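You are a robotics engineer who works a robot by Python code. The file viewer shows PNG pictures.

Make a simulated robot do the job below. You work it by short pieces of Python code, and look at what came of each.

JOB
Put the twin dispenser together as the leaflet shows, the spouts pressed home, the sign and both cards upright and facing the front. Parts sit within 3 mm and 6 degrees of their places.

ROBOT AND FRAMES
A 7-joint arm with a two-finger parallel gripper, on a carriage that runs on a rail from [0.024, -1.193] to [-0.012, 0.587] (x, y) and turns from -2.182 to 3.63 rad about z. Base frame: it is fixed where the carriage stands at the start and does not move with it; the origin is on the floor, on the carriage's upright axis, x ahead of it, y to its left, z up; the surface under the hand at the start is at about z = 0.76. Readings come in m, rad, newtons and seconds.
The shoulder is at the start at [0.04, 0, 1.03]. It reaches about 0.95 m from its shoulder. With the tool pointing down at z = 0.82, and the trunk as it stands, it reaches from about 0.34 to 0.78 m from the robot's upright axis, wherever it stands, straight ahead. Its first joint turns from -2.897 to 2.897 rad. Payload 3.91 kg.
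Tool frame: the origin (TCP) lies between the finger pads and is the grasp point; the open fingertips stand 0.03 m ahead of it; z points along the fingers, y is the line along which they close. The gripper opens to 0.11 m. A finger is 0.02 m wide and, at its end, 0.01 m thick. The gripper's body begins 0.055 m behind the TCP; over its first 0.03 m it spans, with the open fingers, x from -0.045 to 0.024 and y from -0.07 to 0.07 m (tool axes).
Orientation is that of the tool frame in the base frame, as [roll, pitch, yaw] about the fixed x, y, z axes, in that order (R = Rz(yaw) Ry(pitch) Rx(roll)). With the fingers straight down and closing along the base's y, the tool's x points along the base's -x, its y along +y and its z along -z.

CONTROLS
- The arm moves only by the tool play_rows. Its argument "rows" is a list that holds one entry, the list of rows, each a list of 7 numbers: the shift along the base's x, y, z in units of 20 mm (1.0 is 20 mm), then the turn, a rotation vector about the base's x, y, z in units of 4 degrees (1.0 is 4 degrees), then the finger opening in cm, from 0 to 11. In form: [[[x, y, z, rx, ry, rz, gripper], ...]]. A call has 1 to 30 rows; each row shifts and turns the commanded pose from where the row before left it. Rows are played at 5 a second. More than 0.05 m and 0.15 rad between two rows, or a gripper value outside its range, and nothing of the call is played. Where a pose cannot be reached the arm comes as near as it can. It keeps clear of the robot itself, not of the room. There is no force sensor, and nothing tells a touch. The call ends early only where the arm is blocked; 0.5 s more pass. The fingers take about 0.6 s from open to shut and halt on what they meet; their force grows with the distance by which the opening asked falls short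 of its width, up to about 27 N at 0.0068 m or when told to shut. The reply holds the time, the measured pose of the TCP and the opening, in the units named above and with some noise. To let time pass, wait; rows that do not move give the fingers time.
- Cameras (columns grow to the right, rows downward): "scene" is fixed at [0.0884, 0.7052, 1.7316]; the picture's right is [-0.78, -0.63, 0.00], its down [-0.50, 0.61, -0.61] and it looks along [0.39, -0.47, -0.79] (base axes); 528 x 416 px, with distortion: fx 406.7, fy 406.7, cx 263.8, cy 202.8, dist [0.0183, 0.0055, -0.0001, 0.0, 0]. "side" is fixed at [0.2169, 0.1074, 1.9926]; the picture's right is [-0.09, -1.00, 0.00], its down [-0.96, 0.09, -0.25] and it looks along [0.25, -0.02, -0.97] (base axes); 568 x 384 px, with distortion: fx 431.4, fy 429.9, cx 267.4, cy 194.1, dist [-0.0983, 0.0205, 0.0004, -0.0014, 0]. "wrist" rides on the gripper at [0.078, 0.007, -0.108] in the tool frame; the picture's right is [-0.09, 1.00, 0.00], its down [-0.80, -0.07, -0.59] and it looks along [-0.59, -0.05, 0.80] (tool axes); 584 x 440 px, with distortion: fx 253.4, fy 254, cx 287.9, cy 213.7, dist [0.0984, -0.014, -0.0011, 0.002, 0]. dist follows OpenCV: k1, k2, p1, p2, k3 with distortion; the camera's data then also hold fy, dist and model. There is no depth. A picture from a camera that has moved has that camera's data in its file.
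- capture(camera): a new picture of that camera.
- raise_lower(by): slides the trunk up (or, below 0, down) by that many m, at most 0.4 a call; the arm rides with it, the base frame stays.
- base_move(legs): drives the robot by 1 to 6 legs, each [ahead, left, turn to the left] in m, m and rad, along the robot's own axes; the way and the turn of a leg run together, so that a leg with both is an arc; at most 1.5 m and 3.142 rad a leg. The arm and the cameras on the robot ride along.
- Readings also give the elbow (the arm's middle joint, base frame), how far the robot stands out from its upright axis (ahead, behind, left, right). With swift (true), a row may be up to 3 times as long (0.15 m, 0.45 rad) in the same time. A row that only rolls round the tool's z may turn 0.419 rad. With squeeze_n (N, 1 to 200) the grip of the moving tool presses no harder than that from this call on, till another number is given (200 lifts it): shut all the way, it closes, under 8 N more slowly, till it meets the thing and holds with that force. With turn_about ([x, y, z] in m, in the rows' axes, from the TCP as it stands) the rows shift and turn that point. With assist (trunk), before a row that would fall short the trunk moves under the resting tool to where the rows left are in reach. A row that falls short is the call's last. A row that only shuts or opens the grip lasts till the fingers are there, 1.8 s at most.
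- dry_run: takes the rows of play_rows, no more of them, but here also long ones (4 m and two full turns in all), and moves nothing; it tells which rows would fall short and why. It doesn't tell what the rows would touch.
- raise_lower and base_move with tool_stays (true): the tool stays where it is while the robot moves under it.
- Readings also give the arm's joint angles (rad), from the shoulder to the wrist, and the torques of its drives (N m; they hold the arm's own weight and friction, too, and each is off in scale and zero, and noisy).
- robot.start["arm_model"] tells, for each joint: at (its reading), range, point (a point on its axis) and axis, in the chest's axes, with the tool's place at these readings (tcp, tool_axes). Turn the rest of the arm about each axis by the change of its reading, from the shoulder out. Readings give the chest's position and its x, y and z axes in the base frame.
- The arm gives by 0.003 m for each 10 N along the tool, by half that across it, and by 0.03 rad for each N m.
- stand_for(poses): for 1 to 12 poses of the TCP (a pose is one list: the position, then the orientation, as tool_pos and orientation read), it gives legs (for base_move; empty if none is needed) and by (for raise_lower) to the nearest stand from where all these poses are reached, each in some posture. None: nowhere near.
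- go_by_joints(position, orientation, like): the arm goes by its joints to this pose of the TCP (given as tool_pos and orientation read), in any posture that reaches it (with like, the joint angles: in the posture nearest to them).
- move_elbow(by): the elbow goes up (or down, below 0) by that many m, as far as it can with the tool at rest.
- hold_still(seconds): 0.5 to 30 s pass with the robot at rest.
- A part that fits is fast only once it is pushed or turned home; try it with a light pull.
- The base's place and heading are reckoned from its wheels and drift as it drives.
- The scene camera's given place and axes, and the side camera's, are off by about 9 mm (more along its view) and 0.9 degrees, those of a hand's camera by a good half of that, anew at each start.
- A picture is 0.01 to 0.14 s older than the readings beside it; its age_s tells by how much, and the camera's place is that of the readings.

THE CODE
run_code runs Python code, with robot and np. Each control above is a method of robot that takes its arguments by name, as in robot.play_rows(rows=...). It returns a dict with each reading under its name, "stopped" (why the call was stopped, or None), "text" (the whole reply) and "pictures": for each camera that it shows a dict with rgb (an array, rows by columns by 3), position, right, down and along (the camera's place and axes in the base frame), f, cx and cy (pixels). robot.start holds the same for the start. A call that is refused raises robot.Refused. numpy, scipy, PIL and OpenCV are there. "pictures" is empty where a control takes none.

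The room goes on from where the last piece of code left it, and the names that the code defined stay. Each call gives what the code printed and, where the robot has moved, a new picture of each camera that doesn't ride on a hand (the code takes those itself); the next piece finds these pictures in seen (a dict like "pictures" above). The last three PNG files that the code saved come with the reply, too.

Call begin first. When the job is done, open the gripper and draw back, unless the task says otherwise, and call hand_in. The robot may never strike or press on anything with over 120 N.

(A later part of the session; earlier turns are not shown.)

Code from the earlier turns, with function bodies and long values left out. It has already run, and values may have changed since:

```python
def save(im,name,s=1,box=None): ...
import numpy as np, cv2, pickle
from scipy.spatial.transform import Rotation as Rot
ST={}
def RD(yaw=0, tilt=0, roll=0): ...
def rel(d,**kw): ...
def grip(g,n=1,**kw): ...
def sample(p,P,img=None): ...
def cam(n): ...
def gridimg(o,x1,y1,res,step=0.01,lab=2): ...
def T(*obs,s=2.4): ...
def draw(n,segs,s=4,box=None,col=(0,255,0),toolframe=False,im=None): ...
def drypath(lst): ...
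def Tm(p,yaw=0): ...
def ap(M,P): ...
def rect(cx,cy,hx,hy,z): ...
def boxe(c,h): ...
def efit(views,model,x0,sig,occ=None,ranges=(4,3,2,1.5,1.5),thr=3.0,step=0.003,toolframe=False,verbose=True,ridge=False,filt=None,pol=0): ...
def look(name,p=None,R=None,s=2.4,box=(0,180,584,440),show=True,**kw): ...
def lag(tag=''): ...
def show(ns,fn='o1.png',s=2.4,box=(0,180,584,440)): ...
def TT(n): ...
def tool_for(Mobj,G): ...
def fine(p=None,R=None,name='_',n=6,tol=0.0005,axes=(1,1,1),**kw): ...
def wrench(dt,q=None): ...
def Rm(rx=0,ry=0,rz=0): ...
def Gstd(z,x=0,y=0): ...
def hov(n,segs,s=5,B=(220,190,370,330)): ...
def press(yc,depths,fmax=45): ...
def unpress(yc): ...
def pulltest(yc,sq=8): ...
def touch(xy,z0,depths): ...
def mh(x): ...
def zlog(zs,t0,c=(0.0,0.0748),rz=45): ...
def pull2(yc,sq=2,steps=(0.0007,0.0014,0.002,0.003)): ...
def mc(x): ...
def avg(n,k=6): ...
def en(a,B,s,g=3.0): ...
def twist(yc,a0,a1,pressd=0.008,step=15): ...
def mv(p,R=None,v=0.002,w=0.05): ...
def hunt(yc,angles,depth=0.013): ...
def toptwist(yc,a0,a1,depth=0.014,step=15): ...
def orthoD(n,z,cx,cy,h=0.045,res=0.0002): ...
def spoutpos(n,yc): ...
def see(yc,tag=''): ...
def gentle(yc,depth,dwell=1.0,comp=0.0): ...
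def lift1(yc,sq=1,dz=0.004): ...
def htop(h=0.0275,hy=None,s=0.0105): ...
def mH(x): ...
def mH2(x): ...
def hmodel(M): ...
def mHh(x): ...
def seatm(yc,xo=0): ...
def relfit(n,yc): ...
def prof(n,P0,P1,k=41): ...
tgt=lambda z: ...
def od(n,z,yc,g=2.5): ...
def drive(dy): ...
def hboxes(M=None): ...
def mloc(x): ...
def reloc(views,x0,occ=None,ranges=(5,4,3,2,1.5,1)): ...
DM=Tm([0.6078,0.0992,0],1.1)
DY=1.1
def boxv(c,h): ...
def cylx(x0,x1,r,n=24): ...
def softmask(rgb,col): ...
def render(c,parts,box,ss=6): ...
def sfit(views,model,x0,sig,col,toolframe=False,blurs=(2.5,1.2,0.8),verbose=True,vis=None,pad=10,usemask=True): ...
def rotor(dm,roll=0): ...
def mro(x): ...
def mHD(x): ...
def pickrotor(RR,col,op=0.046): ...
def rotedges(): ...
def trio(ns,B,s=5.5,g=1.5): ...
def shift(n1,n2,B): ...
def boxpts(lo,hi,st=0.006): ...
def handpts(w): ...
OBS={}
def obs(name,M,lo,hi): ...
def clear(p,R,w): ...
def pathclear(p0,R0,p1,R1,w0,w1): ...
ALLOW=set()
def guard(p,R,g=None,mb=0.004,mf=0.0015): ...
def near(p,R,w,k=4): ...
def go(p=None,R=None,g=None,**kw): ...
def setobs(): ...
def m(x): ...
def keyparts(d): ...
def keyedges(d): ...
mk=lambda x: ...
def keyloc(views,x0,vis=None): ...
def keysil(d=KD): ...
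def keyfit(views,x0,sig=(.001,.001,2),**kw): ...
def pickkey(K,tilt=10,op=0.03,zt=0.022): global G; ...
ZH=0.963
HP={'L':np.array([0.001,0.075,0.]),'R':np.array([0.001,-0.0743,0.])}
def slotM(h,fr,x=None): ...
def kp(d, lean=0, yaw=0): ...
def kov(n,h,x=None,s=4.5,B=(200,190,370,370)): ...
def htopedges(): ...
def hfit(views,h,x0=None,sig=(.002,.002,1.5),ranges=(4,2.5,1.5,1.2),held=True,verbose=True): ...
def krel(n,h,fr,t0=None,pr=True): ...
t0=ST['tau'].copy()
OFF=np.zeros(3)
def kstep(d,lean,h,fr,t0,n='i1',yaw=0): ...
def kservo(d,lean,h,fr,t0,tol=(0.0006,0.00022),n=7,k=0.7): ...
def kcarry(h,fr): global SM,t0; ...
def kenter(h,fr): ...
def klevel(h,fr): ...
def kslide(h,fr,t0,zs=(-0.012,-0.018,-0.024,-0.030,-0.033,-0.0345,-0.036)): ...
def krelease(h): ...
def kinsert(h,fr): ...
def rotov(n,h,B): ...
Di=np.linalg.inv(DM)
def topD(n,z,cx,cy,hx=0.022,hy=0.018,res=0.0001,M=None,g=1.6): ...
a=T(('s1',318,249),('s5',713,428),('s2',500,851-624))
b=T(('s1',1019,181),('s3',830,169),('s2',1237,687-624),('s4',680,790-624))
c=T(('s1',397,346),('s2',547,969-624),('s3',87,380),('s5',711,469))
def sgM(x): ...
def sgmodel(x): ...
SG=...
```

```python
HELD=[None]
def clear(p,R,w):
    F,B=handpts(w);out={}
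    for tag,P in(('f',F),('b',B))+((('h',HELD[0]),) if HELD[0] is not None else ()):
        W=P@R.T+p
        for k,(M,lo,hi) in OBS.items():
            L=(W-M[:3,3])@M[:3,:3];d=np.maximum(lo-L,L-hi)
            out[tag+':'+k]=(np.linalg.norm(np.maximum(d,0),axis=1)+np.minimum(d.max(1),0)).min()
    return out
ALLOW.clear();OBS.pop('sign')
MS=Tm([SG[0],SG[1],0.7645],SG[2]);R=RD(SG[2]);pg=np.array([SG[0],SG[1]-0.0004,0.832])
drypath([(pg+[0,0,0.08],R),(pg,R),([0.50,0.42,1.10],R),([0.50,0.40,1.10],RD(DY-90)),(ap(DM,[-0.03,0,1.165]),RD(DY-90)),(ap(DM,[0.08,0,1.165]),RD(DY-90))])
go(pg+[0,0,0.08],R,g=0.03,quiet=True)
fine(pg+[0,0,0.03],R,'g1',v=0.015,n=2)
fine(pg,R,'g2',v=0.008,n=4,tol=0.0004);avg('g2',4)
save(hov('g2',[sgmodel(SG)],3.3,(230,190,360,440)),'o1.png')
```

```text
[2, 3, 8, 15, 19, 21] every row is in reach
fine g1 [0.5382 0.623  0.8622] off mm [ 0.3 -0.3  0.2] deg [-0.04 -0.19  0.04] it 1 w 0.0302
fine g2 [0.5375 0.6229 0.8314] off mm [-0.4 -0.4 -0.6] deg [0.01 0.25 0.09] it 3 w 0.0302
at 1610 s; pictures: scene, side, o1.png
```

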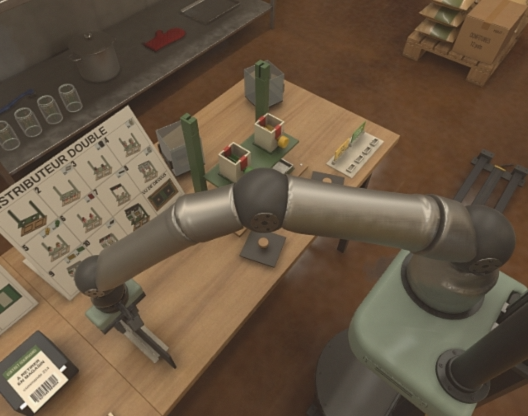

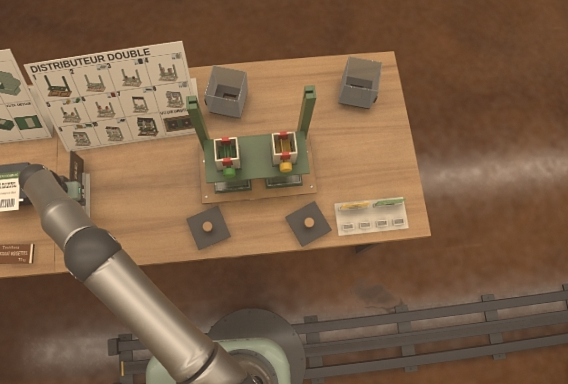

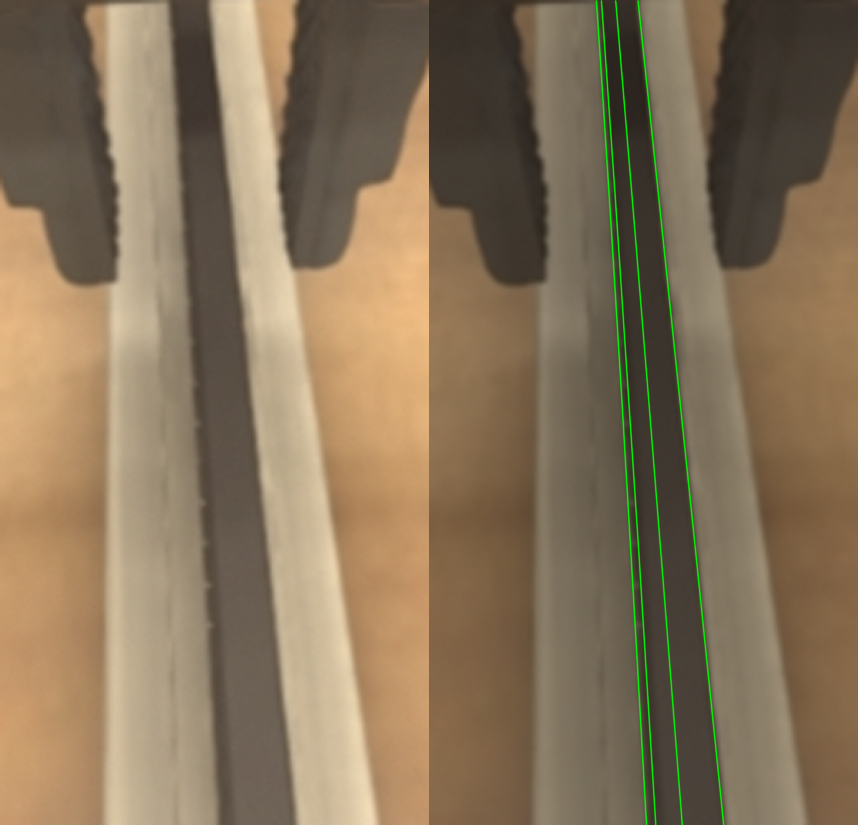

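```python
grip(0.0,2,squeeze_n=200);look('g3',show=False);lag();avg('g3',3)
G1=np.linalg.inv(TT('g3'))@MS;print(G1.round(4))
rel([0,0,0.02],v=0.005,quiet=True);rel([0,0,0.04],v=0.015,quiet=True);look('g4',show=False);avg('g4',6);lag()
G=Gstd(G1[2,3],G1[0,3],0)@Rm(0,Rot.from_matrix(np.diag([-1.,1,-1])@G1[:3,:3]).as_euler('xyz',degrees=True)[1],0)
def sgh(x): 
    M=G@Tm([0,x[0],0],x[1]);return [ap(M,[(-0.09,s*x[2]/2,0.085),(-0.012,s*x[2]/2,0.085)]) for s in(1,-1)]
for n in('g2','g3','g4'): h=efit([n],sgh,[0,0,0.006],[.001,1,.0003],toolframe=True,ranges=(2,1.5,1),step=0.001)
sb=boxe((0,0,0.0425),(0.145,0.003,0.0425))
save(np.hstack([hov(n,[[ap(TT(n)@G,s) for s in sb]],3.3,(245,190,355,440)) for n in('g3','g4')]),'o1.png')
```

```text
grip -> 0.0055
 at [0.5376 0.6228 0.8313] off mm [-0.3 -0.5 -0.7] deg [0.01 0.24 0.08] w 0.0055 tau [ -0.72 -26.75   0.48  -6.22  -0.08  -0.25   0.09]
[[-1.     -0.0014  0.0042 -0.0006]
 [-0.0014  1.      0.0002  0.0009]
 [-0.0042  0.0002 -1.      0.0668]
 [ 0.      0.      0.      1.    ]]
 at [0.5386 0.623  0.891 ] off mm [ 0.7 -0.3 -1. ] deg [-0.01  0.28  0.06] w 0.0055 tau [ -0.22 -26.77   0.76  -7.35   0.03   0.02   0.  ]
fit [ 0.0004 -0.0613  0.0065] n [156] med px 0.1
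fit [ 0.0005 -0.0808  0.0064] n [120] med px 0.12
fit [ 0.0004 -0.0801  0.0061] n [120] med px 0.06
at 1614 s; pictures: scene, side, o1.png
```

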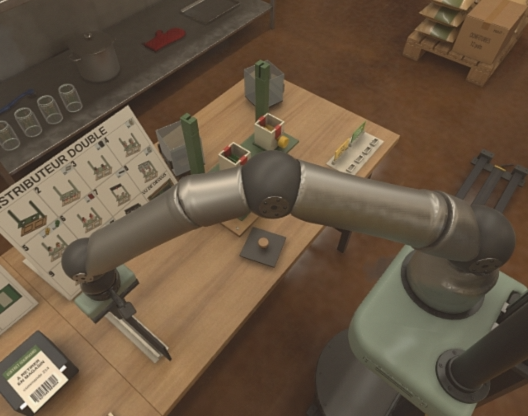

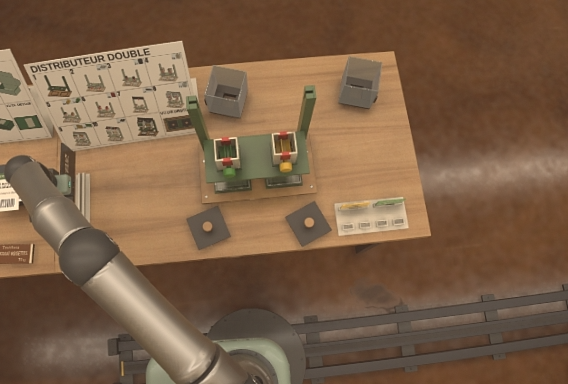

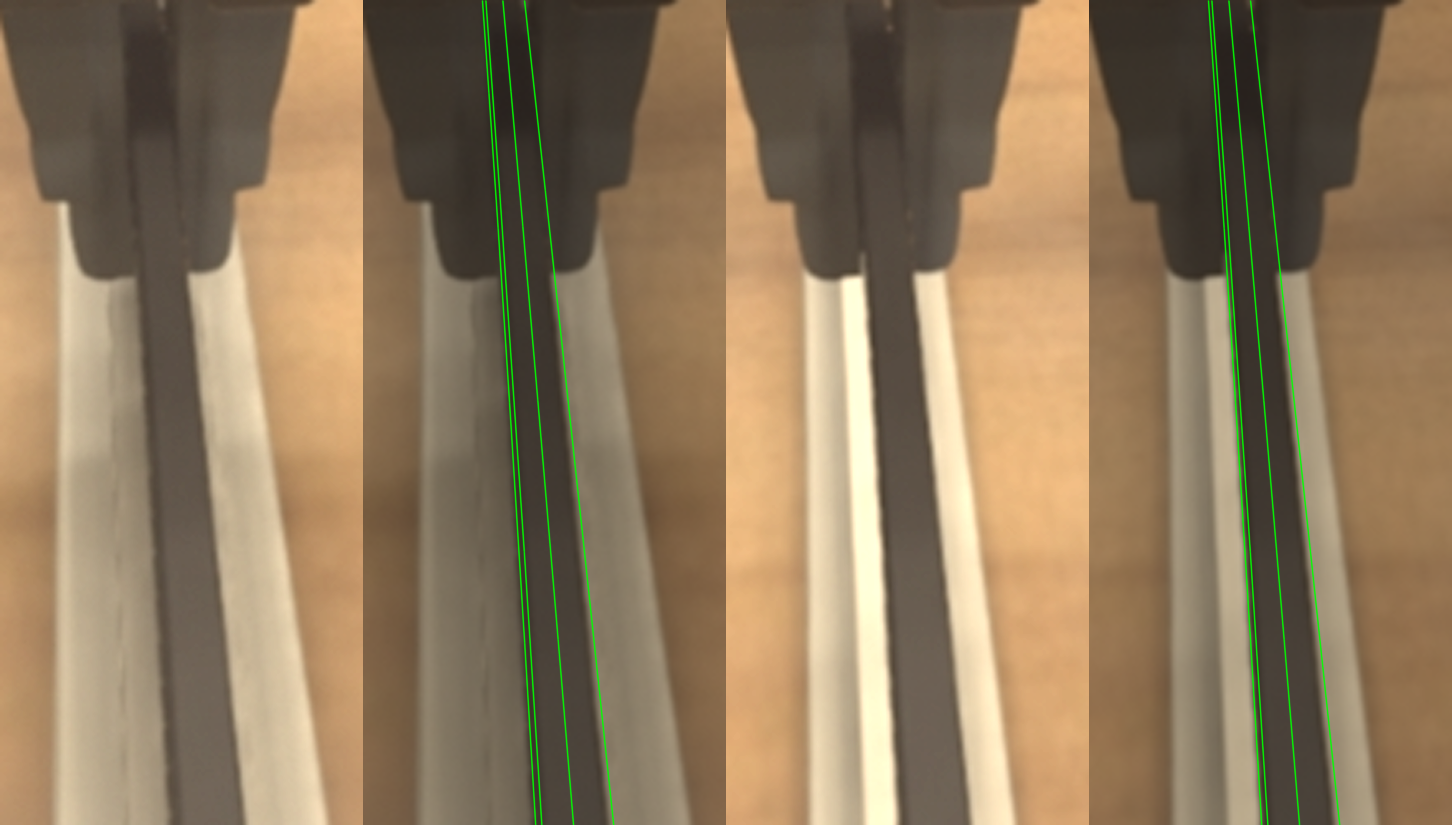

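```python
G=G@Tm([0,0.0003,0],-0.05)
HELD[0]=ap(G,boxpts(np.array([-0.145,-0.003,0]),np.array([0.145,0.003,0.085]),0.006))
SS=DM@Tm([0.0795,0,1.080],-90)
def sp(d,lean=0,yaw=0,roll=0):
    # lean>0 lowers the far (right) end; pivot at the far bottom corner
    piv=np.array([0.145,0,0]);return tool_for(SS@Tm(np.array(d,float)+piv)@Rm(0,0,yaw)@Rm(0,lean,0)@Rm(roll,0,0)@Tm(-piv),G)
def srep(n,t0=None):
    m=np.linalg.inv(SS)@TT(n)@G;f=ap(m,[0.145,0,0])-[0.145,0,0];c=ap(m,[-0.145,0,0])+[0.145,0,0];e=Rot.from_matrix(m[:3,:3]).as_euler('xyz',degrees=True)
    print(n,'far',(f*1000).round(2),'near',(c*1000).round(2),'deg',e.round(2),'W',wrench(ST['tau']-t0).round(2) if t0 is not None else '');return f,c,e
go([0.53,0.60,0.98],quiet=True,v=0.02);go([0.50,0.42,1.10],quiet=True,v=0.02)
go([0.50,0.40,1.12],RD(DY-90),quiet=True,w=0.08)
go(ap(DM,[-0.05,0.0,1.17]),quiet=True,v=0.02)
go(*sp([0,0,0.022]),quiet=True,v=0.015)
fine(*sp([0,0,0.015]),'i0',n=2,v=0.005);avg('i0',4);srep('i0');print(ST['q'])
def postedges(s,top=True):
    o=[np.array([(x,s*y,0.89),(x,s*y,1.08)]) for x in(0.063,0.096) for y in(0.128,0.152)]
    if top: o+=[rect(0.0795,s*0.14,0.0165,0.012,1.08),rect(0.0795,s*0.137,0.0037,0.009,1.08)]
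    return o
fr=[ap(DM,s) for s in postedges(1)+postedges(-1)]+mloc([0.6071,0.0991,1.1,0.8855])+[ap(DM@Tm([HP[h][0],HP[h][1],ZH],HP[h][2]),q) for h in'LR' for q in htopedges()]
save(hov('i0',[fr,[ap(TT('i0')@G,s) for s in sb]],2.6,(190,180,480,440)),'o1.png')
```

```text
fine i0 [0.6868 0.1007 1.1613] off mm [-0.1 -0.4 -0.5] deg [ 0.05  0.01 -0.09] it 1 w 0.0055
i0 far [ 0.3  -0.4  14.34] near [ 0.3   0.06 14.58] deg [-0.01  0.05 -0.09] W 
[-0.023  0.784 -0.26   0.923  0.19   1.456  1.351]
at 1632 s; pictures: scene, side, o1.png
```

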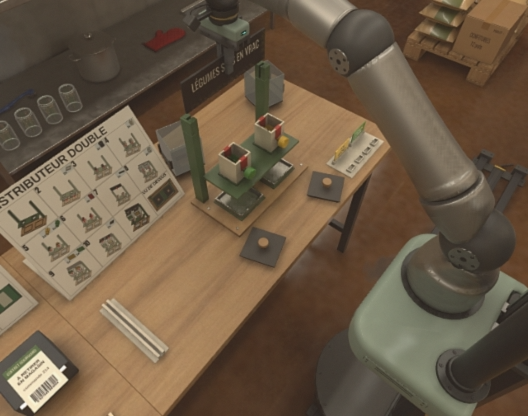

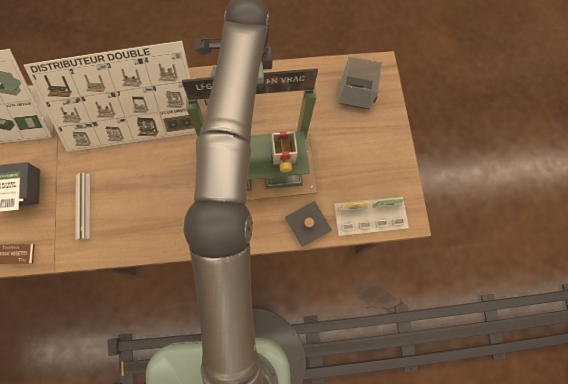

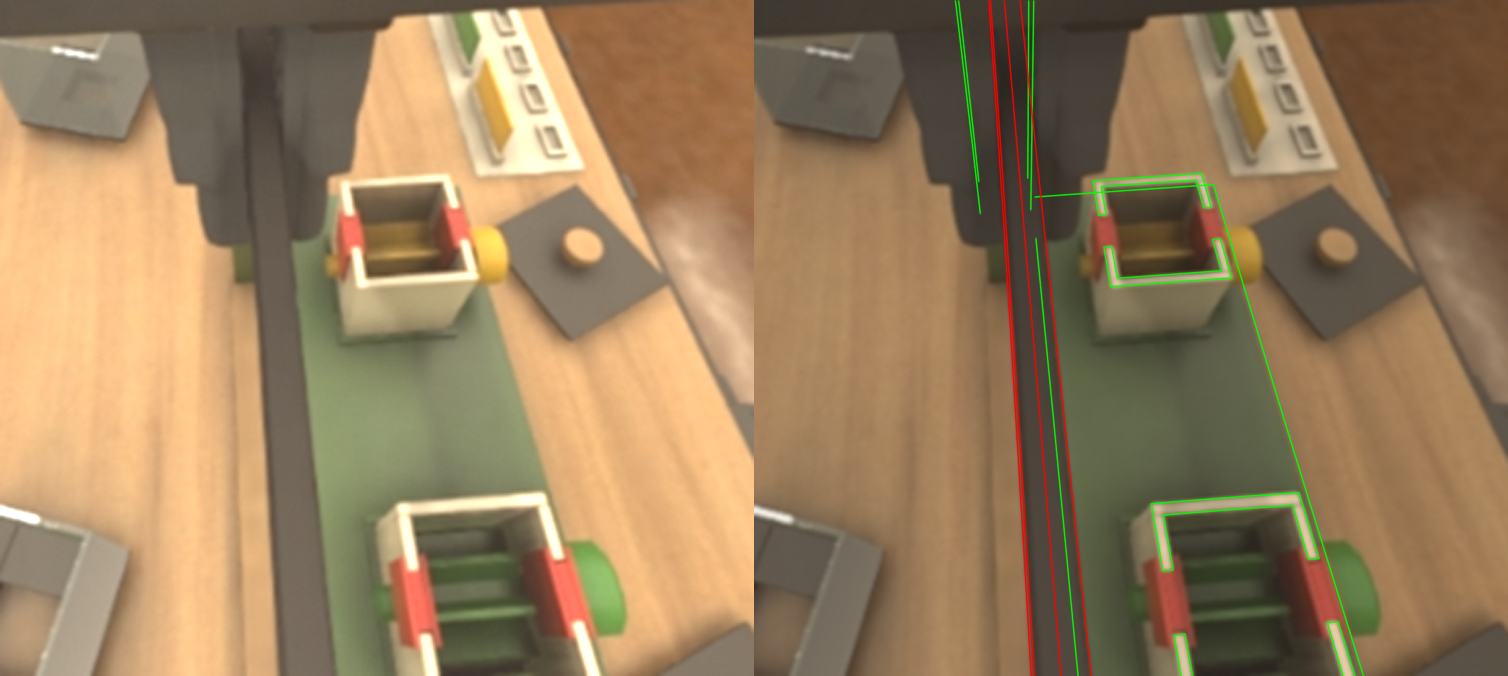

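```python
ALLOW.update({'h:postL','h:postR'})
def bothfit(n):
    return efit([n],lambda x:[ap(DM@Tm([x[0],x[1],0],x[2])@Tm([HP[h][0],HP[h][1],ZH],HP[h][2]),q) for h in'LR' for q in htopedges()],[0,0,0],[.002,.002,.5],pol=-1,ranges=(2.5,1.5,1.2),step=0.0015,thr=6,verbose=False)
BF=[]
def sstep(d,lean,n='i1',yaw=0,ref=True):
    look(n,*sp(np.array(d)+OFF[:3],lean,yaw+OFF[3]),show=False,v=0.003,w=0.015)
    b=bothfit(n)
    if ref: BF.append(b)
    e=b-np.mean(BF,0);S2=DM@Tm([e[0],e[1],0],0)@Di@SS
    m=np.linalg.inv(S2)@TT(n)@G;f=ap(m,[0.145,0,0])-[0.145,0,0];c=ap(m,[-0.145,0,0])+[0.145,0,0];e=Rot.from_matrix(m[:3,:3]).as_euler('xyz',degrees=True)
    W=wrench(ST['tau']-t0)
    print(n,'far',(f*1000).round(2),'near',(c*1000).round(2),'deg',e.round(2),'ref',(b*[1000,1000,1]).round(2),'W',W.round(2));return f,c,e,W
OFF=np.zeros(4);BF.append(bothfit('i0'));t0=ST['tau'].copy()
for z in(0.012,0.009,0.007,0.005,0.0035):
    f,c,e,W=sstep([-0.003,0,z],2.5)
    if z==0.012: t0=ST['tau'].copy()
print(np.mean(BF,0))
```

```text
i1 far [-2.87 -0.39 10.86] near [-2.51 -0.1  25.13] deg [-0.11  2.82 -0.06] ref [-0.51 -0.13 -0.26] W [ 1.18 -0.61  0.4   0.09  0.29  0.05]
i1 far [-2.99 -0.35  8.21] near [-2.65 -0.18 22.09] deg [-0.07  2.74 -0.03] ref [-0.78 -0.4  -0.27] W [ 3.25 -0.29  0.55  0.04  0.63  0.04]
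i1 far [-2.23 -0.22  6.99] near [-1.89  0.28 20.94] deg [-0.06  2.76 -0.1 ] ref [-0.56 -0.31 -0.33] W [ 0.19  0.44 -0.05 -0.1   0.03 -0.01]
i1 far [-2.3   0.22  6.24] near [-1.96  0.6  20.26] deg [-0.1   2.77 -0.08] ref [-0.68 -0.01 -0.31] W [ 1.11  0.14  0.06 -0.08  0.2  -0.01]
i1 far [-3.6   0.11  4.42] near [-3.27  0.54 18.41] deg [-0.05  2.77 -0.09] ref [-0.05  0.19 -0.29] W [ 1.55  0.02  0.64 -0.02  0.33  0.03]
[-0.0005 -0.0001 -0.2974]
at 1637 s; pictures: scene, side
```

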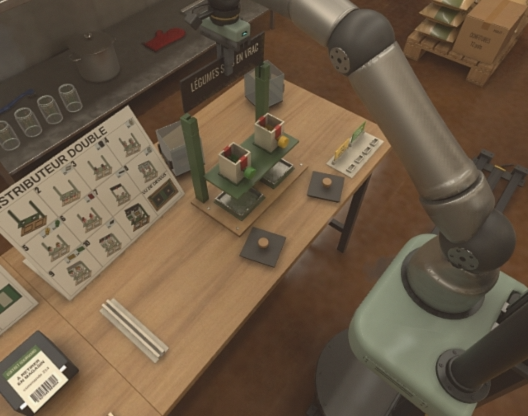

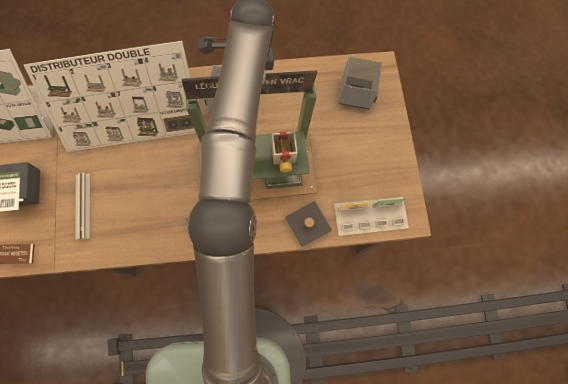

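```python
for z in(0.001,-0.0015,-0.0035):
    f,c,e,W=sstep([-0.003,0,z],2.5)
    if e[1]<2.45 or abs(W[3])>0.3: print('touch');break
```

```text
i1 far [-3.72  0.33  2.77] near [-3.39  0.74 16.71] deg [-0.02  2.75 -0.08] ref [-0.1  -0.1  -0.32] W [ 0.64  0.33 -0.27 -0.13  0.13 -0.01]
i1 far [-3.74  0.59 -0.8 ] near [-3.41  0.76 13.02] deg [-0.11  2.73 -0.03] ref [-0.9  -0.76 -0.27] W [ 0.84  0.21 -0.04 -0.06  0.15 -0.01]
i1 far [-3.55  0.63 -2.88] near [-3.22  1.02 10.93] deg [-0.15  2.73 -0.08] ref [-0.73 -0.44 -0.3 ] W [-0.37  0.06 -0.22 -0.12 -0.1  -0.02]
at 1640 s; pictures: scene, side
```

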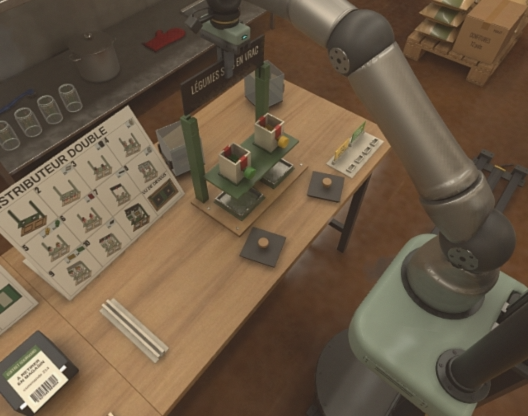

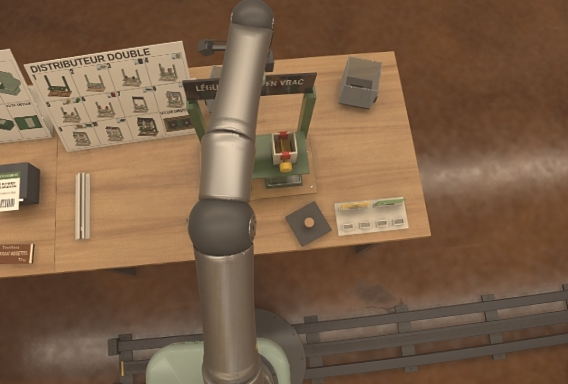

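```python
OFF[1]-=0.0005
f,c,e,W=sstep([-0.002,0,-0.006],2.5)
OFF[0]+=0.0005
f,c,e,W=sstep([0.0002,0,-0.007],2.3)
OFF[1]-=0.5*(f[1]+c[1])/2
f,c,e,W=sstep([0.0002,0,-0.007],1.75)
print(efit(['i1'],sgh,[0,0,0.006],[.001,1,.0003],toolframe=True,ranges=(2,1.5,1),step=0.001),efit(['i0'],sgh,[0,0,0.006],[.001,1,.0003],toolframe=True,ranges=(2,1.5,1),step=0.001))
```

```text
i1 far [-2.69 -0.32 -5.68] near [-2.34  0.06  8.53] deg [-0.08  2.81 -0.07] ref [-0.71 -0.21 -0.3 ] W [-0.14  0.34 -0.53 -0.08 -0.08 -0.02]
i1 far [-0.81 -0.25 -6.77] near [-0.48  0.03  6.99] deg [-0.09  2.72 -0.06] ref [-0.5  -0.52 -0.32] W [ 0.05 -0.13 -0.66  0.   -0.01  0.01]
i1 far [ 0.19 -0.19 -6.5 ] near [0.37 0.13 3.88] deg [-0.22  2.05 -0.06] ref [-0.94 -0.58 -0.3 ] W [-1.31  0.57 -0.71 -0.11 -0.31 -0.02]
fit [ 0.     -0.0843  0.0062] n [120] med px 0.12
fit [ 0.0001 -0.0478  0.0062] n [120] med px 0.11
[ 0.     -0.0843  0.0062] [ 0.0001 -0.0478  0.0062]
at 1644 s; pictures: scene, side
```

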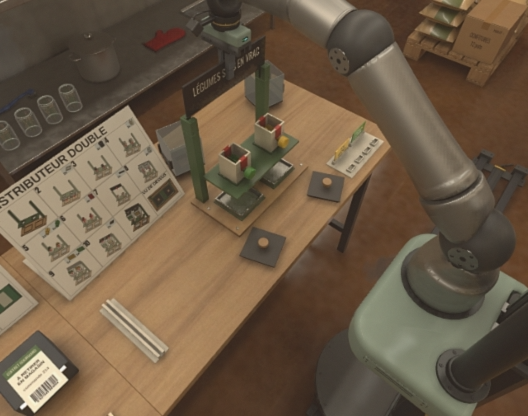

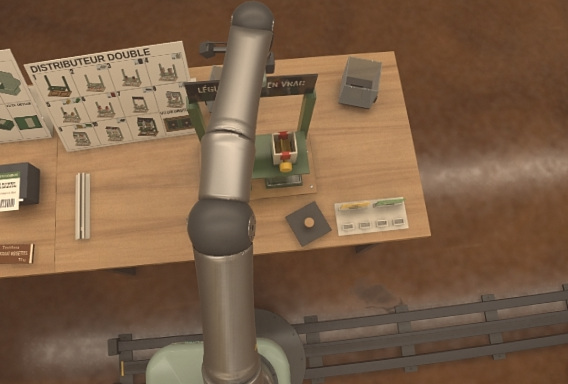

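```python
for z,l in((-0.009,1.75),(-0.011,1.75),(-0.013,1.75),(-0.015,1.75)):
    f,c,e,W=sstep([0.0002,0,z],l)
    if e[1]>2.35 or abs(W[3])>0.35: print('touch');break
```

```text
i1 far [ 0.32 -0.32 -7.57] near [0.51 0.22 3.08] deg [-0.16  2.1  -0.11] ref [-0.77 -0.43 -0.34] W [ 1.08  0.16 -0.26 -0.08  0.18 -0.03]
i1 far [ 0.39 -0.3  -9.88] near [0.58 0.16 0.6 ] deg [-0.15  2.07 -0.09] ref [-0.26 -0.36 -0.3 ] W [-1.17  0.53 -0.64 -0.15 -0.27 -0.03]
i1 far [  0.38  -0.08 -12.07] near [ 0.58  0.26 -1.38] deg [-0.18  2.11 -0.07] ref [-0.94  0.02 -0.29] W [ 1.84  0.28  0.06 -0.12  0.29 -0.03]
i1 far [  0.52   0.09 -13.45] near [ 0.73  0.48 -2.37] deg [-0.19  2.19 -0.08] ref [-0.49 -0.06 -0.35] W [-0.76  2.48  0.34 -0.05  0.    0.01]
at 1648 s; pictures: scene, side
```

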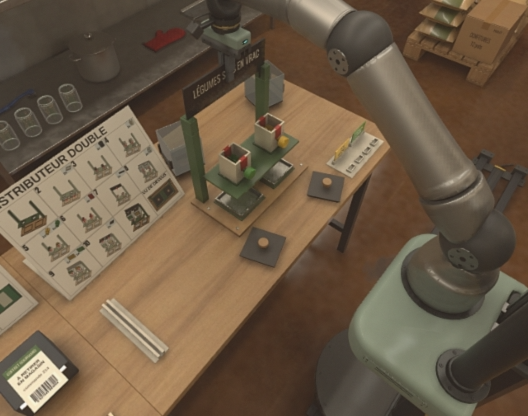

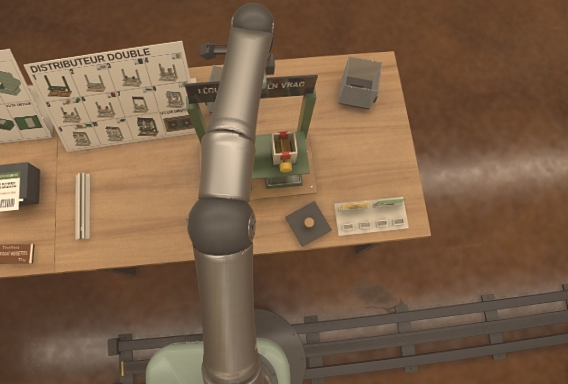

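```python
OFF[0]-=0.0003
for z,l in((-0.015,1.0),(-0.015,0.2),(-0.020,-0.25),(-0.026,-0.25),(-0.031,-0.25),(-0.034,-0.25),(-0.036,-0.25),(-0.0375,-0.25)):
    f,c,e,W=sstep([0.0,0,z],l,ref=False)
    OFF[1]-=0.3*(f[1]+c[1])/2*(abs(f[1]+c[1])>0.0007)
    if abs(W[3])>0.4 or W[2]>4: print('touch');break
```

```text
i1 far [  0.66  -0.95 -13.65] near [ 0.71 -0.47 -8.13] deg [ 0.12  1.09 -0.09] ref [-0.35  0.05 -0.41] W [-0.68  1.34 -0.63 -0.08 -0.43 -0.01]
i1 far [  0.82  -0.69 -13.89] near [  0.83  -0.59 -11.34] deg [-0.01  0.5  -0.02] ref [-0.13  0.06 -0.33] W [0.35 0.56 1.18 0.27 0.09 0.07]
i1 far [  0.78   0.5  -18.83] near [  0.78   0.25 -18.52] deg [0.23 0.06 0.05] ref [-0.08  0.61 -0.25] W [ 0.59  0.39  0.09 -0.03  0.13 -0.02]
i1 far [  0.39   0.64 -23.55] near [  0.39  -0.04 -23.61] deg [-0.08 -0.01  0.13] ref [ 0.06  0.13 -0.2 ] W [-1.49 -0.08  0.57 -0.05  0.18 -0.02]
i1 far [ -0.63   0.23 -29.12] near [ -0.63  -0.05 -28.78] deg [0.02 0.07 0.06] ref [-0.55  0.26 -0.29] W [-1.47  0.5  -0.83 -0.07 -0.32 -0.02]
i1 far [ -0.39  -0.16 -32.09] near [ -0.39  -0.29 -31.7 ] deg [0.08 0.08 0.03] ref [ 0.22  0.3  -0.32] W [ 0.12  0.57 -0.38 -0.1   0.   -0.03]
i1 far [ -0.49   0.06 -34.24] near [ -0.48  -0.14 -33.8 ] deg [0.05 0.09 0.04] ref [-0.6   0.73 -0.32] W [ 1.08 -0.36 -0.27  0.13  0.18  0.01]
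i1 far [  0.43   0.5  -35.91] near [  0.43   0.3  -35.55] deg [0.01 0.07 0.04] ref [-0.3  -0.24 -0.29] W [ 2.08 -0.09  0.13  0.06  0.46  0.01]
at 1657 s; pictures: scene, side
```

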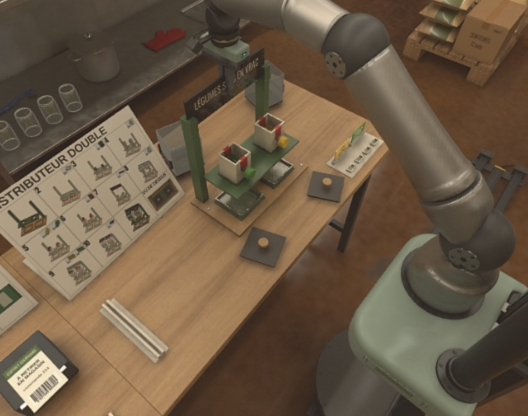

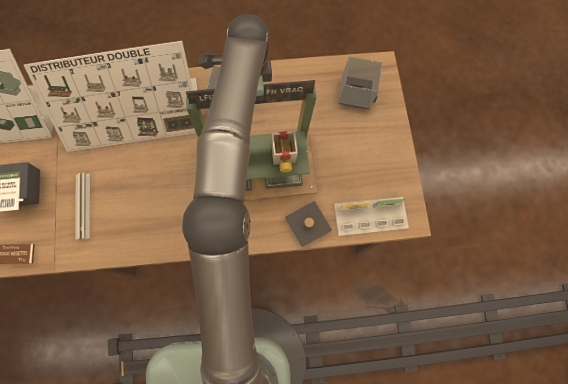

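```python
for z in(-0.039,-0.0405,-0.042,-0.0435,-0.045):
    f,c,e,W=sstep([0.0,0,z],-0.25,ref=False)
    if abs(W[3])>0.4 or W[2]>3: print('touch');break
```

```text
i1 far [  0.25   0.23 -36.61] near [  0.25  -0.12 -36.22] deg [0.01 0.08 0.07] ref [-0.76 -0.52 -0.27] W [3.28 0.16 0.47 0.01 0.69 0.  ]
i1 far [  0.4    0.19 -39.21] near [  0.4   -0.1  -38.97] deg [0.03 0.05 0.06] ref [-0.57  0.37 -0.29] W [ 1.69  0.2  -0.3  -0.02  0.32 -0.02]
i1 far [  0.67   0.14 -40.07] near [  0.67  -0.32 -40.21] deg [ 0.07 -0.03  0.09] ref [-0.24 -0.3  -0.25] W [ 1.15 -0.58  1.66  0.25  0.2   0.07]
i1 far [  0.49   0.37 -39.99] near [  0.49  -0.03 -40.14] deg [ 0.01 -0.03  0.08] ref [-0.27 -0.31 -0.26] W [ 0.5  -0.92  4.97  0.06  0.35 -0.02]
touch
at 1661 s; pictures: scene, side
```

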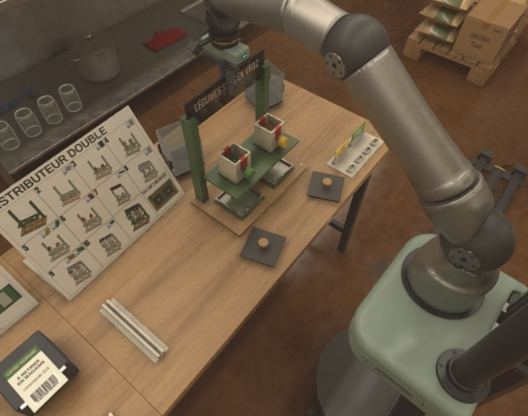

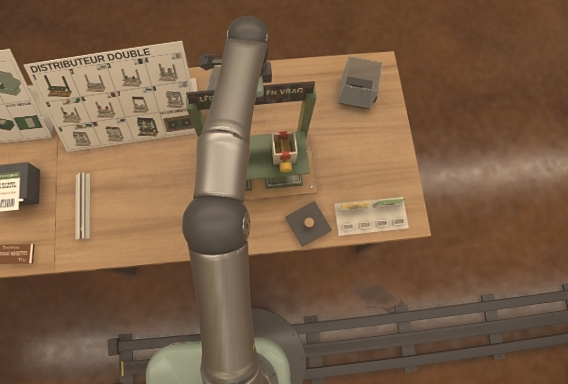

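```python
rel([0,0,0.0015],quiet=True);grip(0.03,2);HELD[0]=None;ALLOW.clear()
rel([0,0,0.068],v=0.012,quiet=True)
obs('signUp',DM,(0.075,-0.146,1.04),(0.084,0.146,1.126))
go(ap(DM,[-0.08,0,1.18]),quiet=True);go(ap(DM,[-0.10,0,1.16]),RD(DY,0),g=0.1,quiet=True)
look('f1',ap(DM,[-0.06,0,1.13]),RD(DY,35),show=False);avg('f1',3)
save(draw('f1',[ap(SS@Tm([0,0,-0.04]),s) for s in sb],2.4),'o1.png');print(ST['q'])
```

```text
grip -> 0.0296
[ 0.208  0.159  0.033  2.089  0.377  0.316 -0.541]
at 1670 s; pictures: scene, side, o1.png
```

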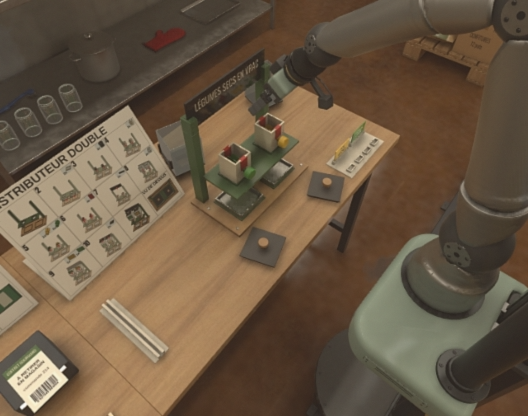

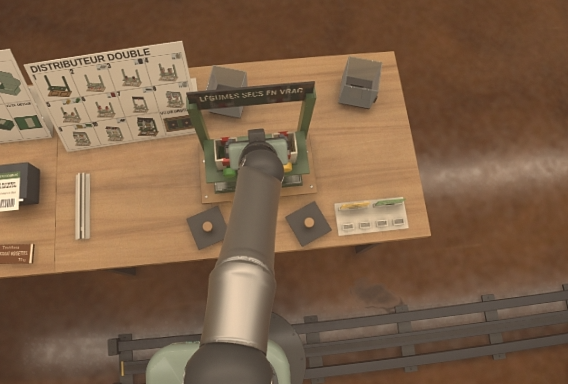

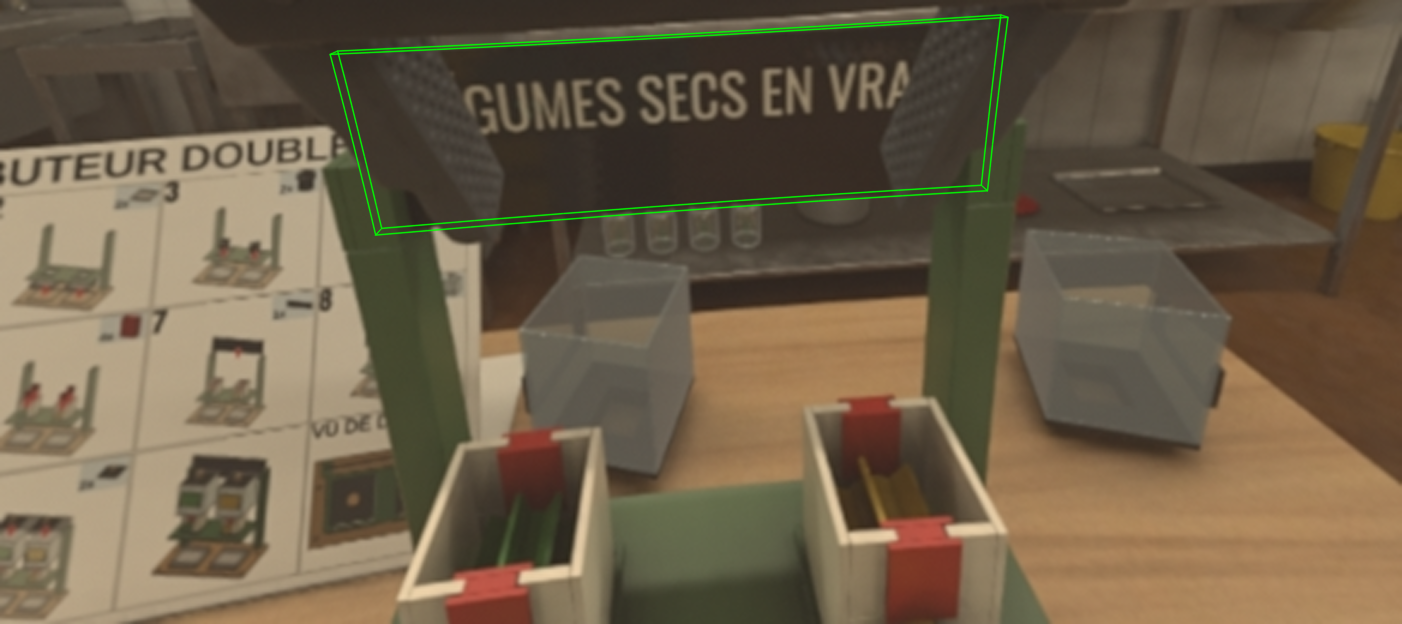

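```python
am=robot.start['arm_model'];print(am)
show(['p1','p3'],'o1.png');show(['p4','p2'],'o2.png')
```

```text
{'at': [-0.07383, -0.05934, 0.11327, 1.67866, 0.00663, 1.52193, 0.18675], 'range': [[-2.86234, 2.86234], [-1.46608, 2.05949], [-2.56563, 2.56563], [0.03491, 2.56563], [-2.86234, 2.86234], [-2.00713, 2.00713], [-3.00197, 3.00197]], 'point': [[0.04, 0.0, -0.16], [0.04, 0.0, 0.0], [0.0333, -0.0005, 0.1138], [0.0546, 0.0054, 0.3816], [0.1694, 0.0273, 0.4137], [0.4097, 0.0727, 0.4017], [0.4097, 0.0727, 0.3317]], 'axis': [[0.0, 0.0, -1.0], [-0.0738, 0.9973, 0.0], [-0.0591, -0.0044, 0.9982], [-0.186, 0.9825, -0.0067], [0.9814, 0.1854, -0.0489], [-0.1856, 0.9826, 0.0], [-0.0001, 0.0, -1.0]], 'slides': [False, False, False, False, False, False, False], 'tcp': [0.4097, 0.0727, 0.1967], 'tool_axes': [[-1.0, -0.0001, 0.0001], [-0.0001, 1.0, 0.0], [-0.0001, 0.0, -1.0]]}
at 1670 s; pictures: o1.png, o2.png
```

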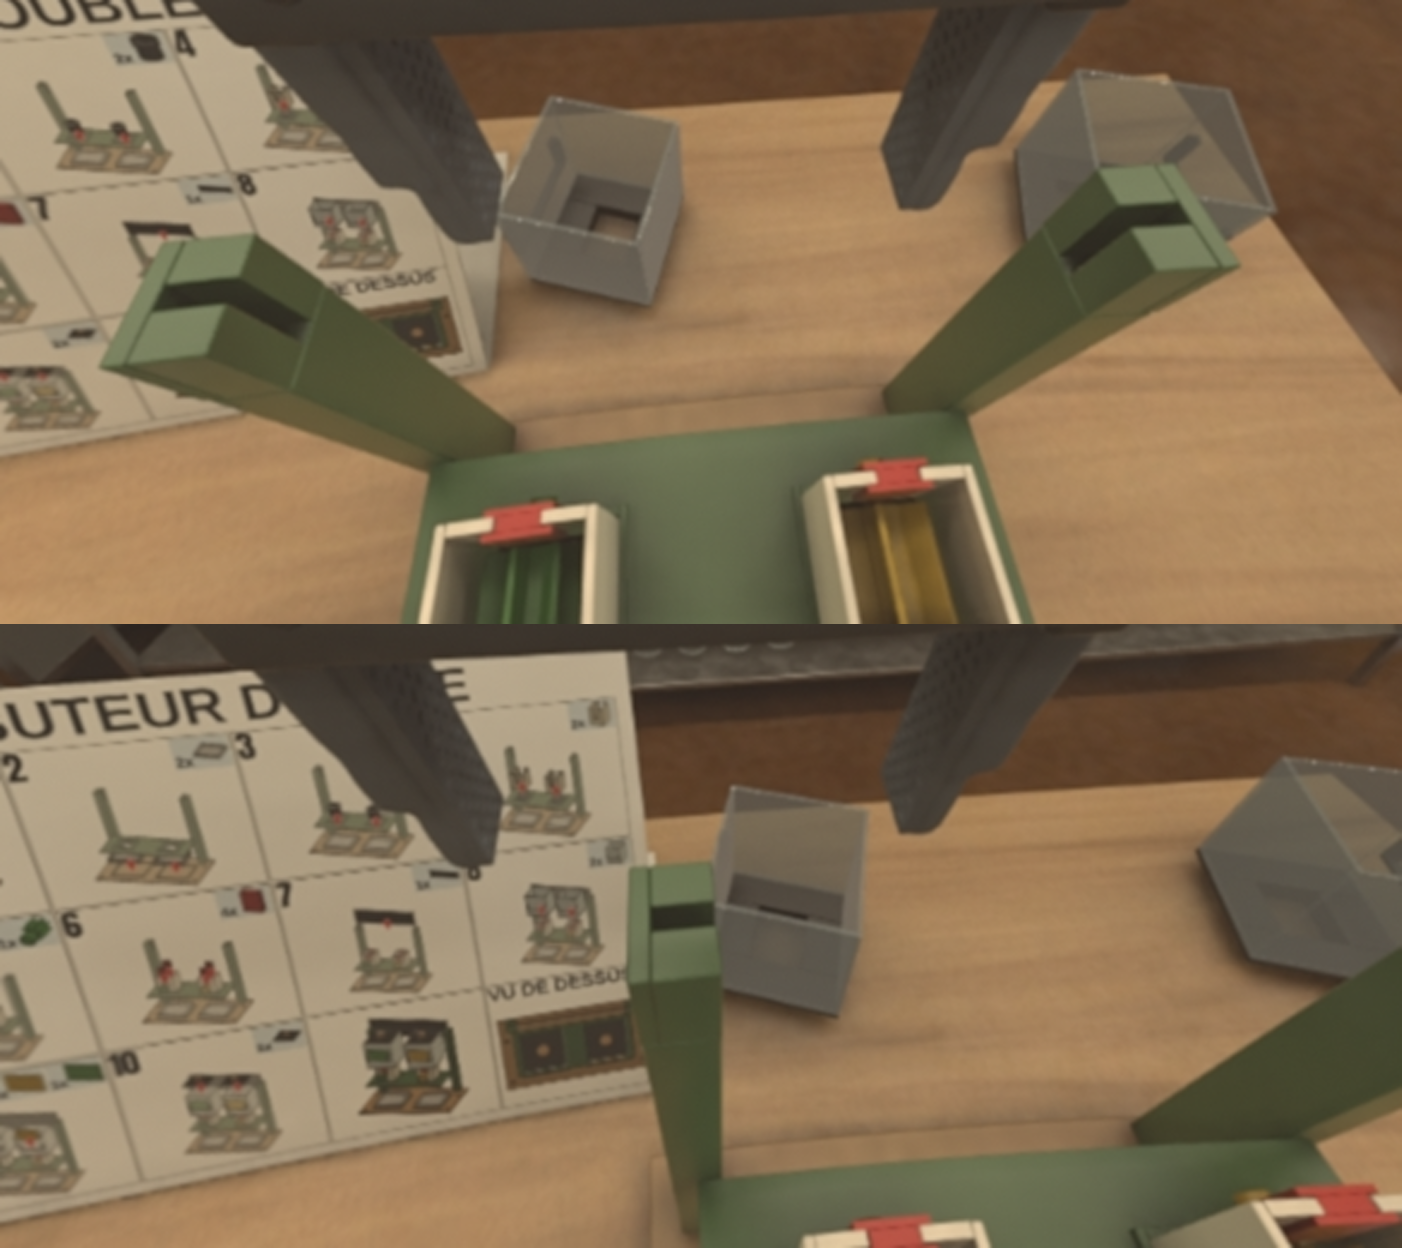

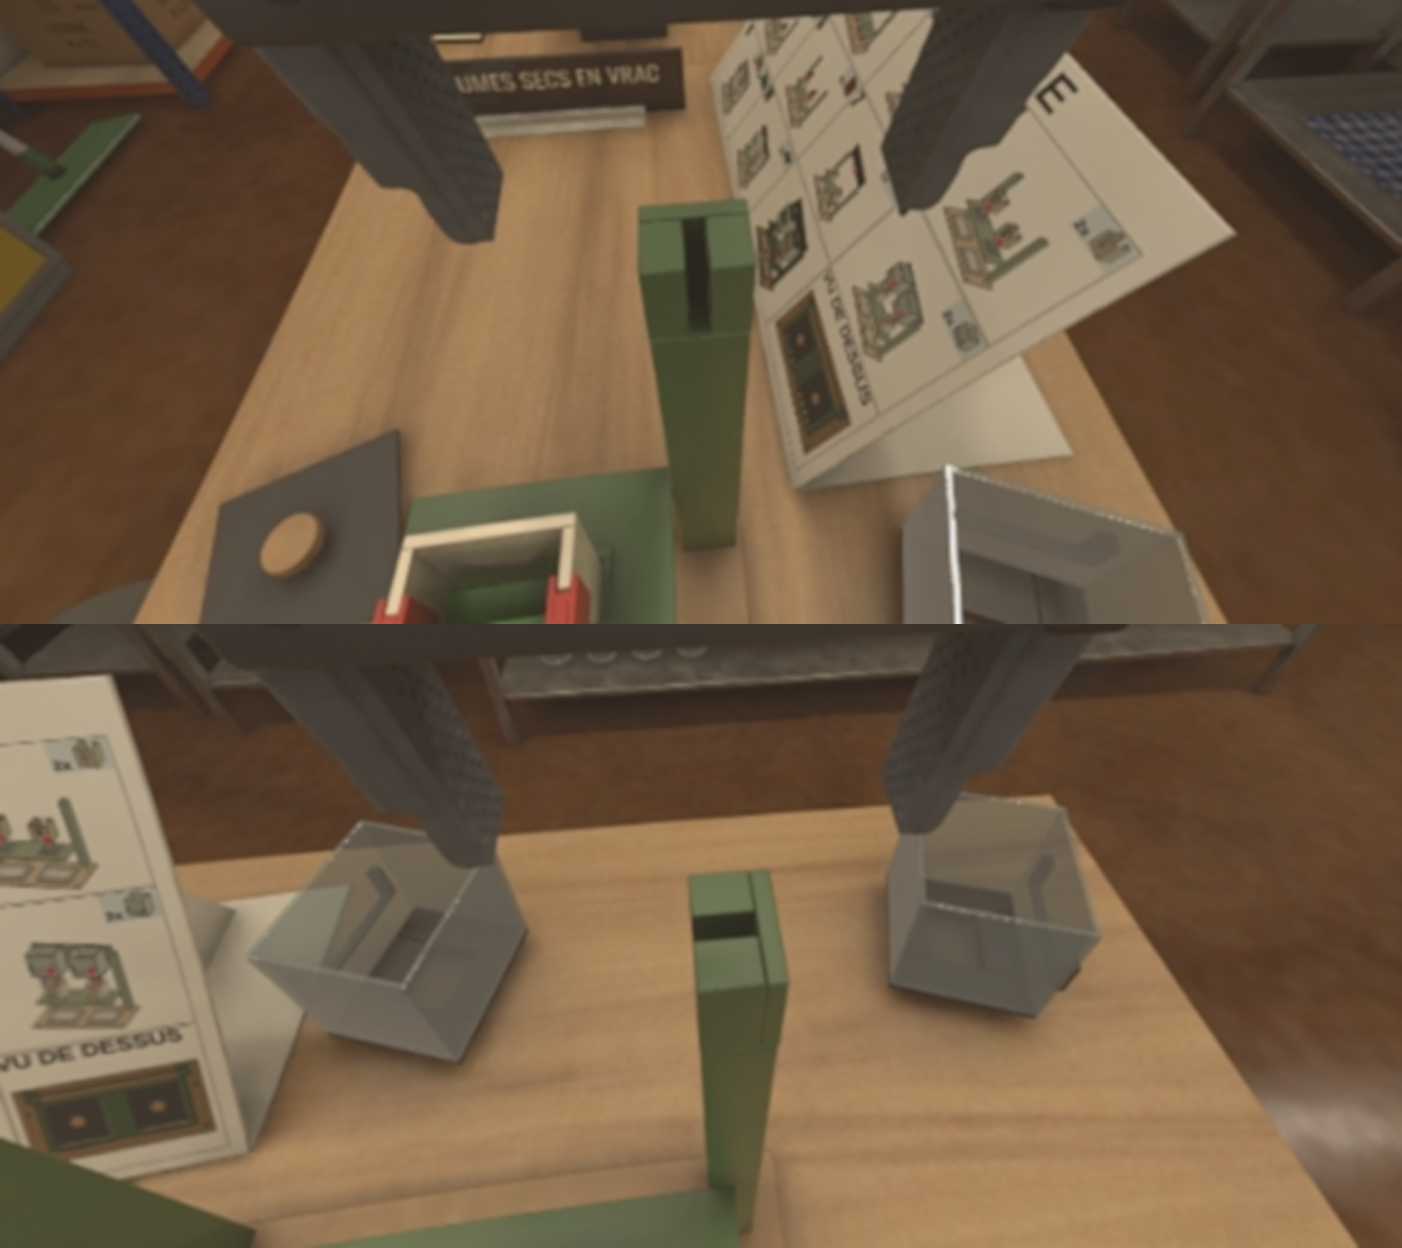

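```python
A=T(('p1',499,214),('p2',251,958-624),('p4',949,465),('f1',521,329))
Bq=T(('p1',639,243),('p3',843,927-624),('p2',404,987-624),('f1',648,347))
C=T(('p1',680,125),('p3',868,813-624),('f1',689,267))
Dq=T(('p1',552,97),('p3',733,787-624),('p2',358,822-624),('p4',1183,534),('f1',581,254))
for u,v in((A,Bq),(Bq,C),(C,Dq),(Dq,A)): print(np.linalg.norm(u-v).round(4),np.degrees(np.arctan2(*(v-u)[1::-1])).round(1))
print('leaflet');T(('p4',1236,233),('p3',626,651-624),('p2',109,676-624));T(('p4',798,488),('p2',246,1152-624),('p1',487,372));T(('p4',1072,455),('p1',507,153),('p2',351,885-624))
def binM(x): return Tm([x[0],x[1],0.76],x[2])
def binmodel(x,h=0.05,H=0.128,z0=0.0135): return [ap(binM(x),s) for s in boxe((0,0,(H+z0)/2),(h,h,(H-z0)/2))]
cA=(A+Bq+C+Dq)/4
BA=efit(['p1','p2','p3','f1'],binmodel,[cA[0],cA[1],-16],[.002,.002,2],occ=lambda x:[(binM(x)@Tm([0,0,0.07]),(0.05,0.05,0.057))],ranges=(2,1.5,1),thr=4)
save(np.hstack([draw('p1',binmodel(BA),5,(190,205,300,320)),draw('p2',binmodel(BA),5,(95,255,230,370))]),'o1.png')
```

```text
[0.8051 0.2299 0.8856] [(1.8, 0.4), (0.8, 1.3), (0.2, -2.8), (-0.5, -0.9)]
[0.7828 0.1399 0.8785] [(1.9, 1.4), (-3.4, -2.0), (-1.0, 2.2), (1.4, -1.5)]
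[0.8666 0.1074 0.8872] [(0.4, 0.3), (-0.8, 0.3), (0.3, -0.6)]
[0.8971 0.2018 0.8887] [(0.6, 0.3), (-0.2, 0.5), (-0.3, 0.4), (1.2, -0.8), (0.2, -0.3)]
0.093 -103.9
0.0903 -21.2
0.0993 72.1
0.0962 163.0
leaflet
[0.8928 0.2677 1.0225] [(2.2, -1.7), (0.8, 2.4), (-0.5, -0.9)]
[0.7441 0.2606 0.7578] [(1.7, 0.0), (-1.2, 0.4), (0.5, 1.4)]
[0.9374 0.2727 0.7549] [(0.3, 0.0), (0.0, 0.3), (-0.0, -0.2)]
fit [  0.8382   0.1708 -16.9968] n [240, 212, 162, 238] med px 0.29
at 1670 s; pictures: o1.png
```

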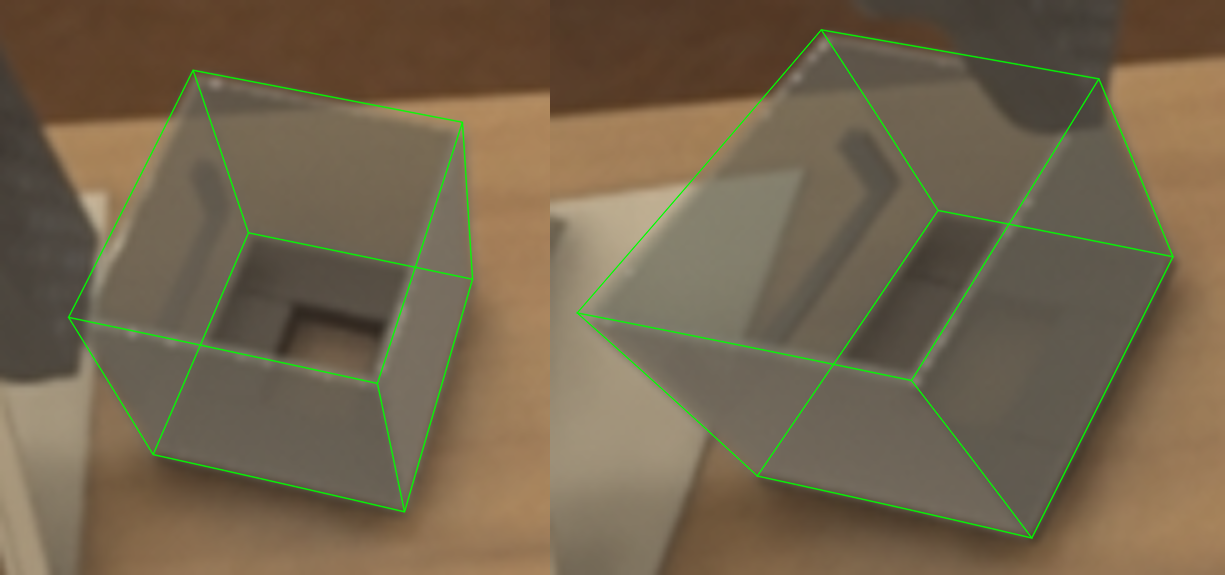

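```python
obs('binA',binM(BA),(-0.051,-0.051,0),(0.051,0.058,0.129))
OBS.pop('leaflet')
ang=np.degrees(np.arctan2(0.8928-0.7441,1.0225-0.76))
LM=Tm([0.742,0.259,0.76],2)@Rm(0,ang,0);obs('leaflet',LM,(-0.003,0,0),(0.02,0.45,0.31))
go(ap(DM,[-0.10,0,1.13]),RD(DY,0),quiet=True);go([0.52,0.45,1.05],RD(1,0),quiet=True)
look('s4',[0.62,0.628,0.88],RD(1,10),show=False);avg('s4',4)
look('s5',[0.47,0.628,0.87],RD(1,10),show=False);avg('s5',4)
MR=Tm([SG[0],SG[1],0],SG[2])
save(np.hstack([topD('s4',0.777,0.085,0,0.03,0.025,0.0001,MR,1.2),topD('s5',0.777,-0.085,0,0.03,0.025,0.0001,MR,1.2)]),'o1.png')
show(['s4','s5'],'o2.png')
```

```text
at 1680 s; pictures: scene, side, o1.png, o2.png
```

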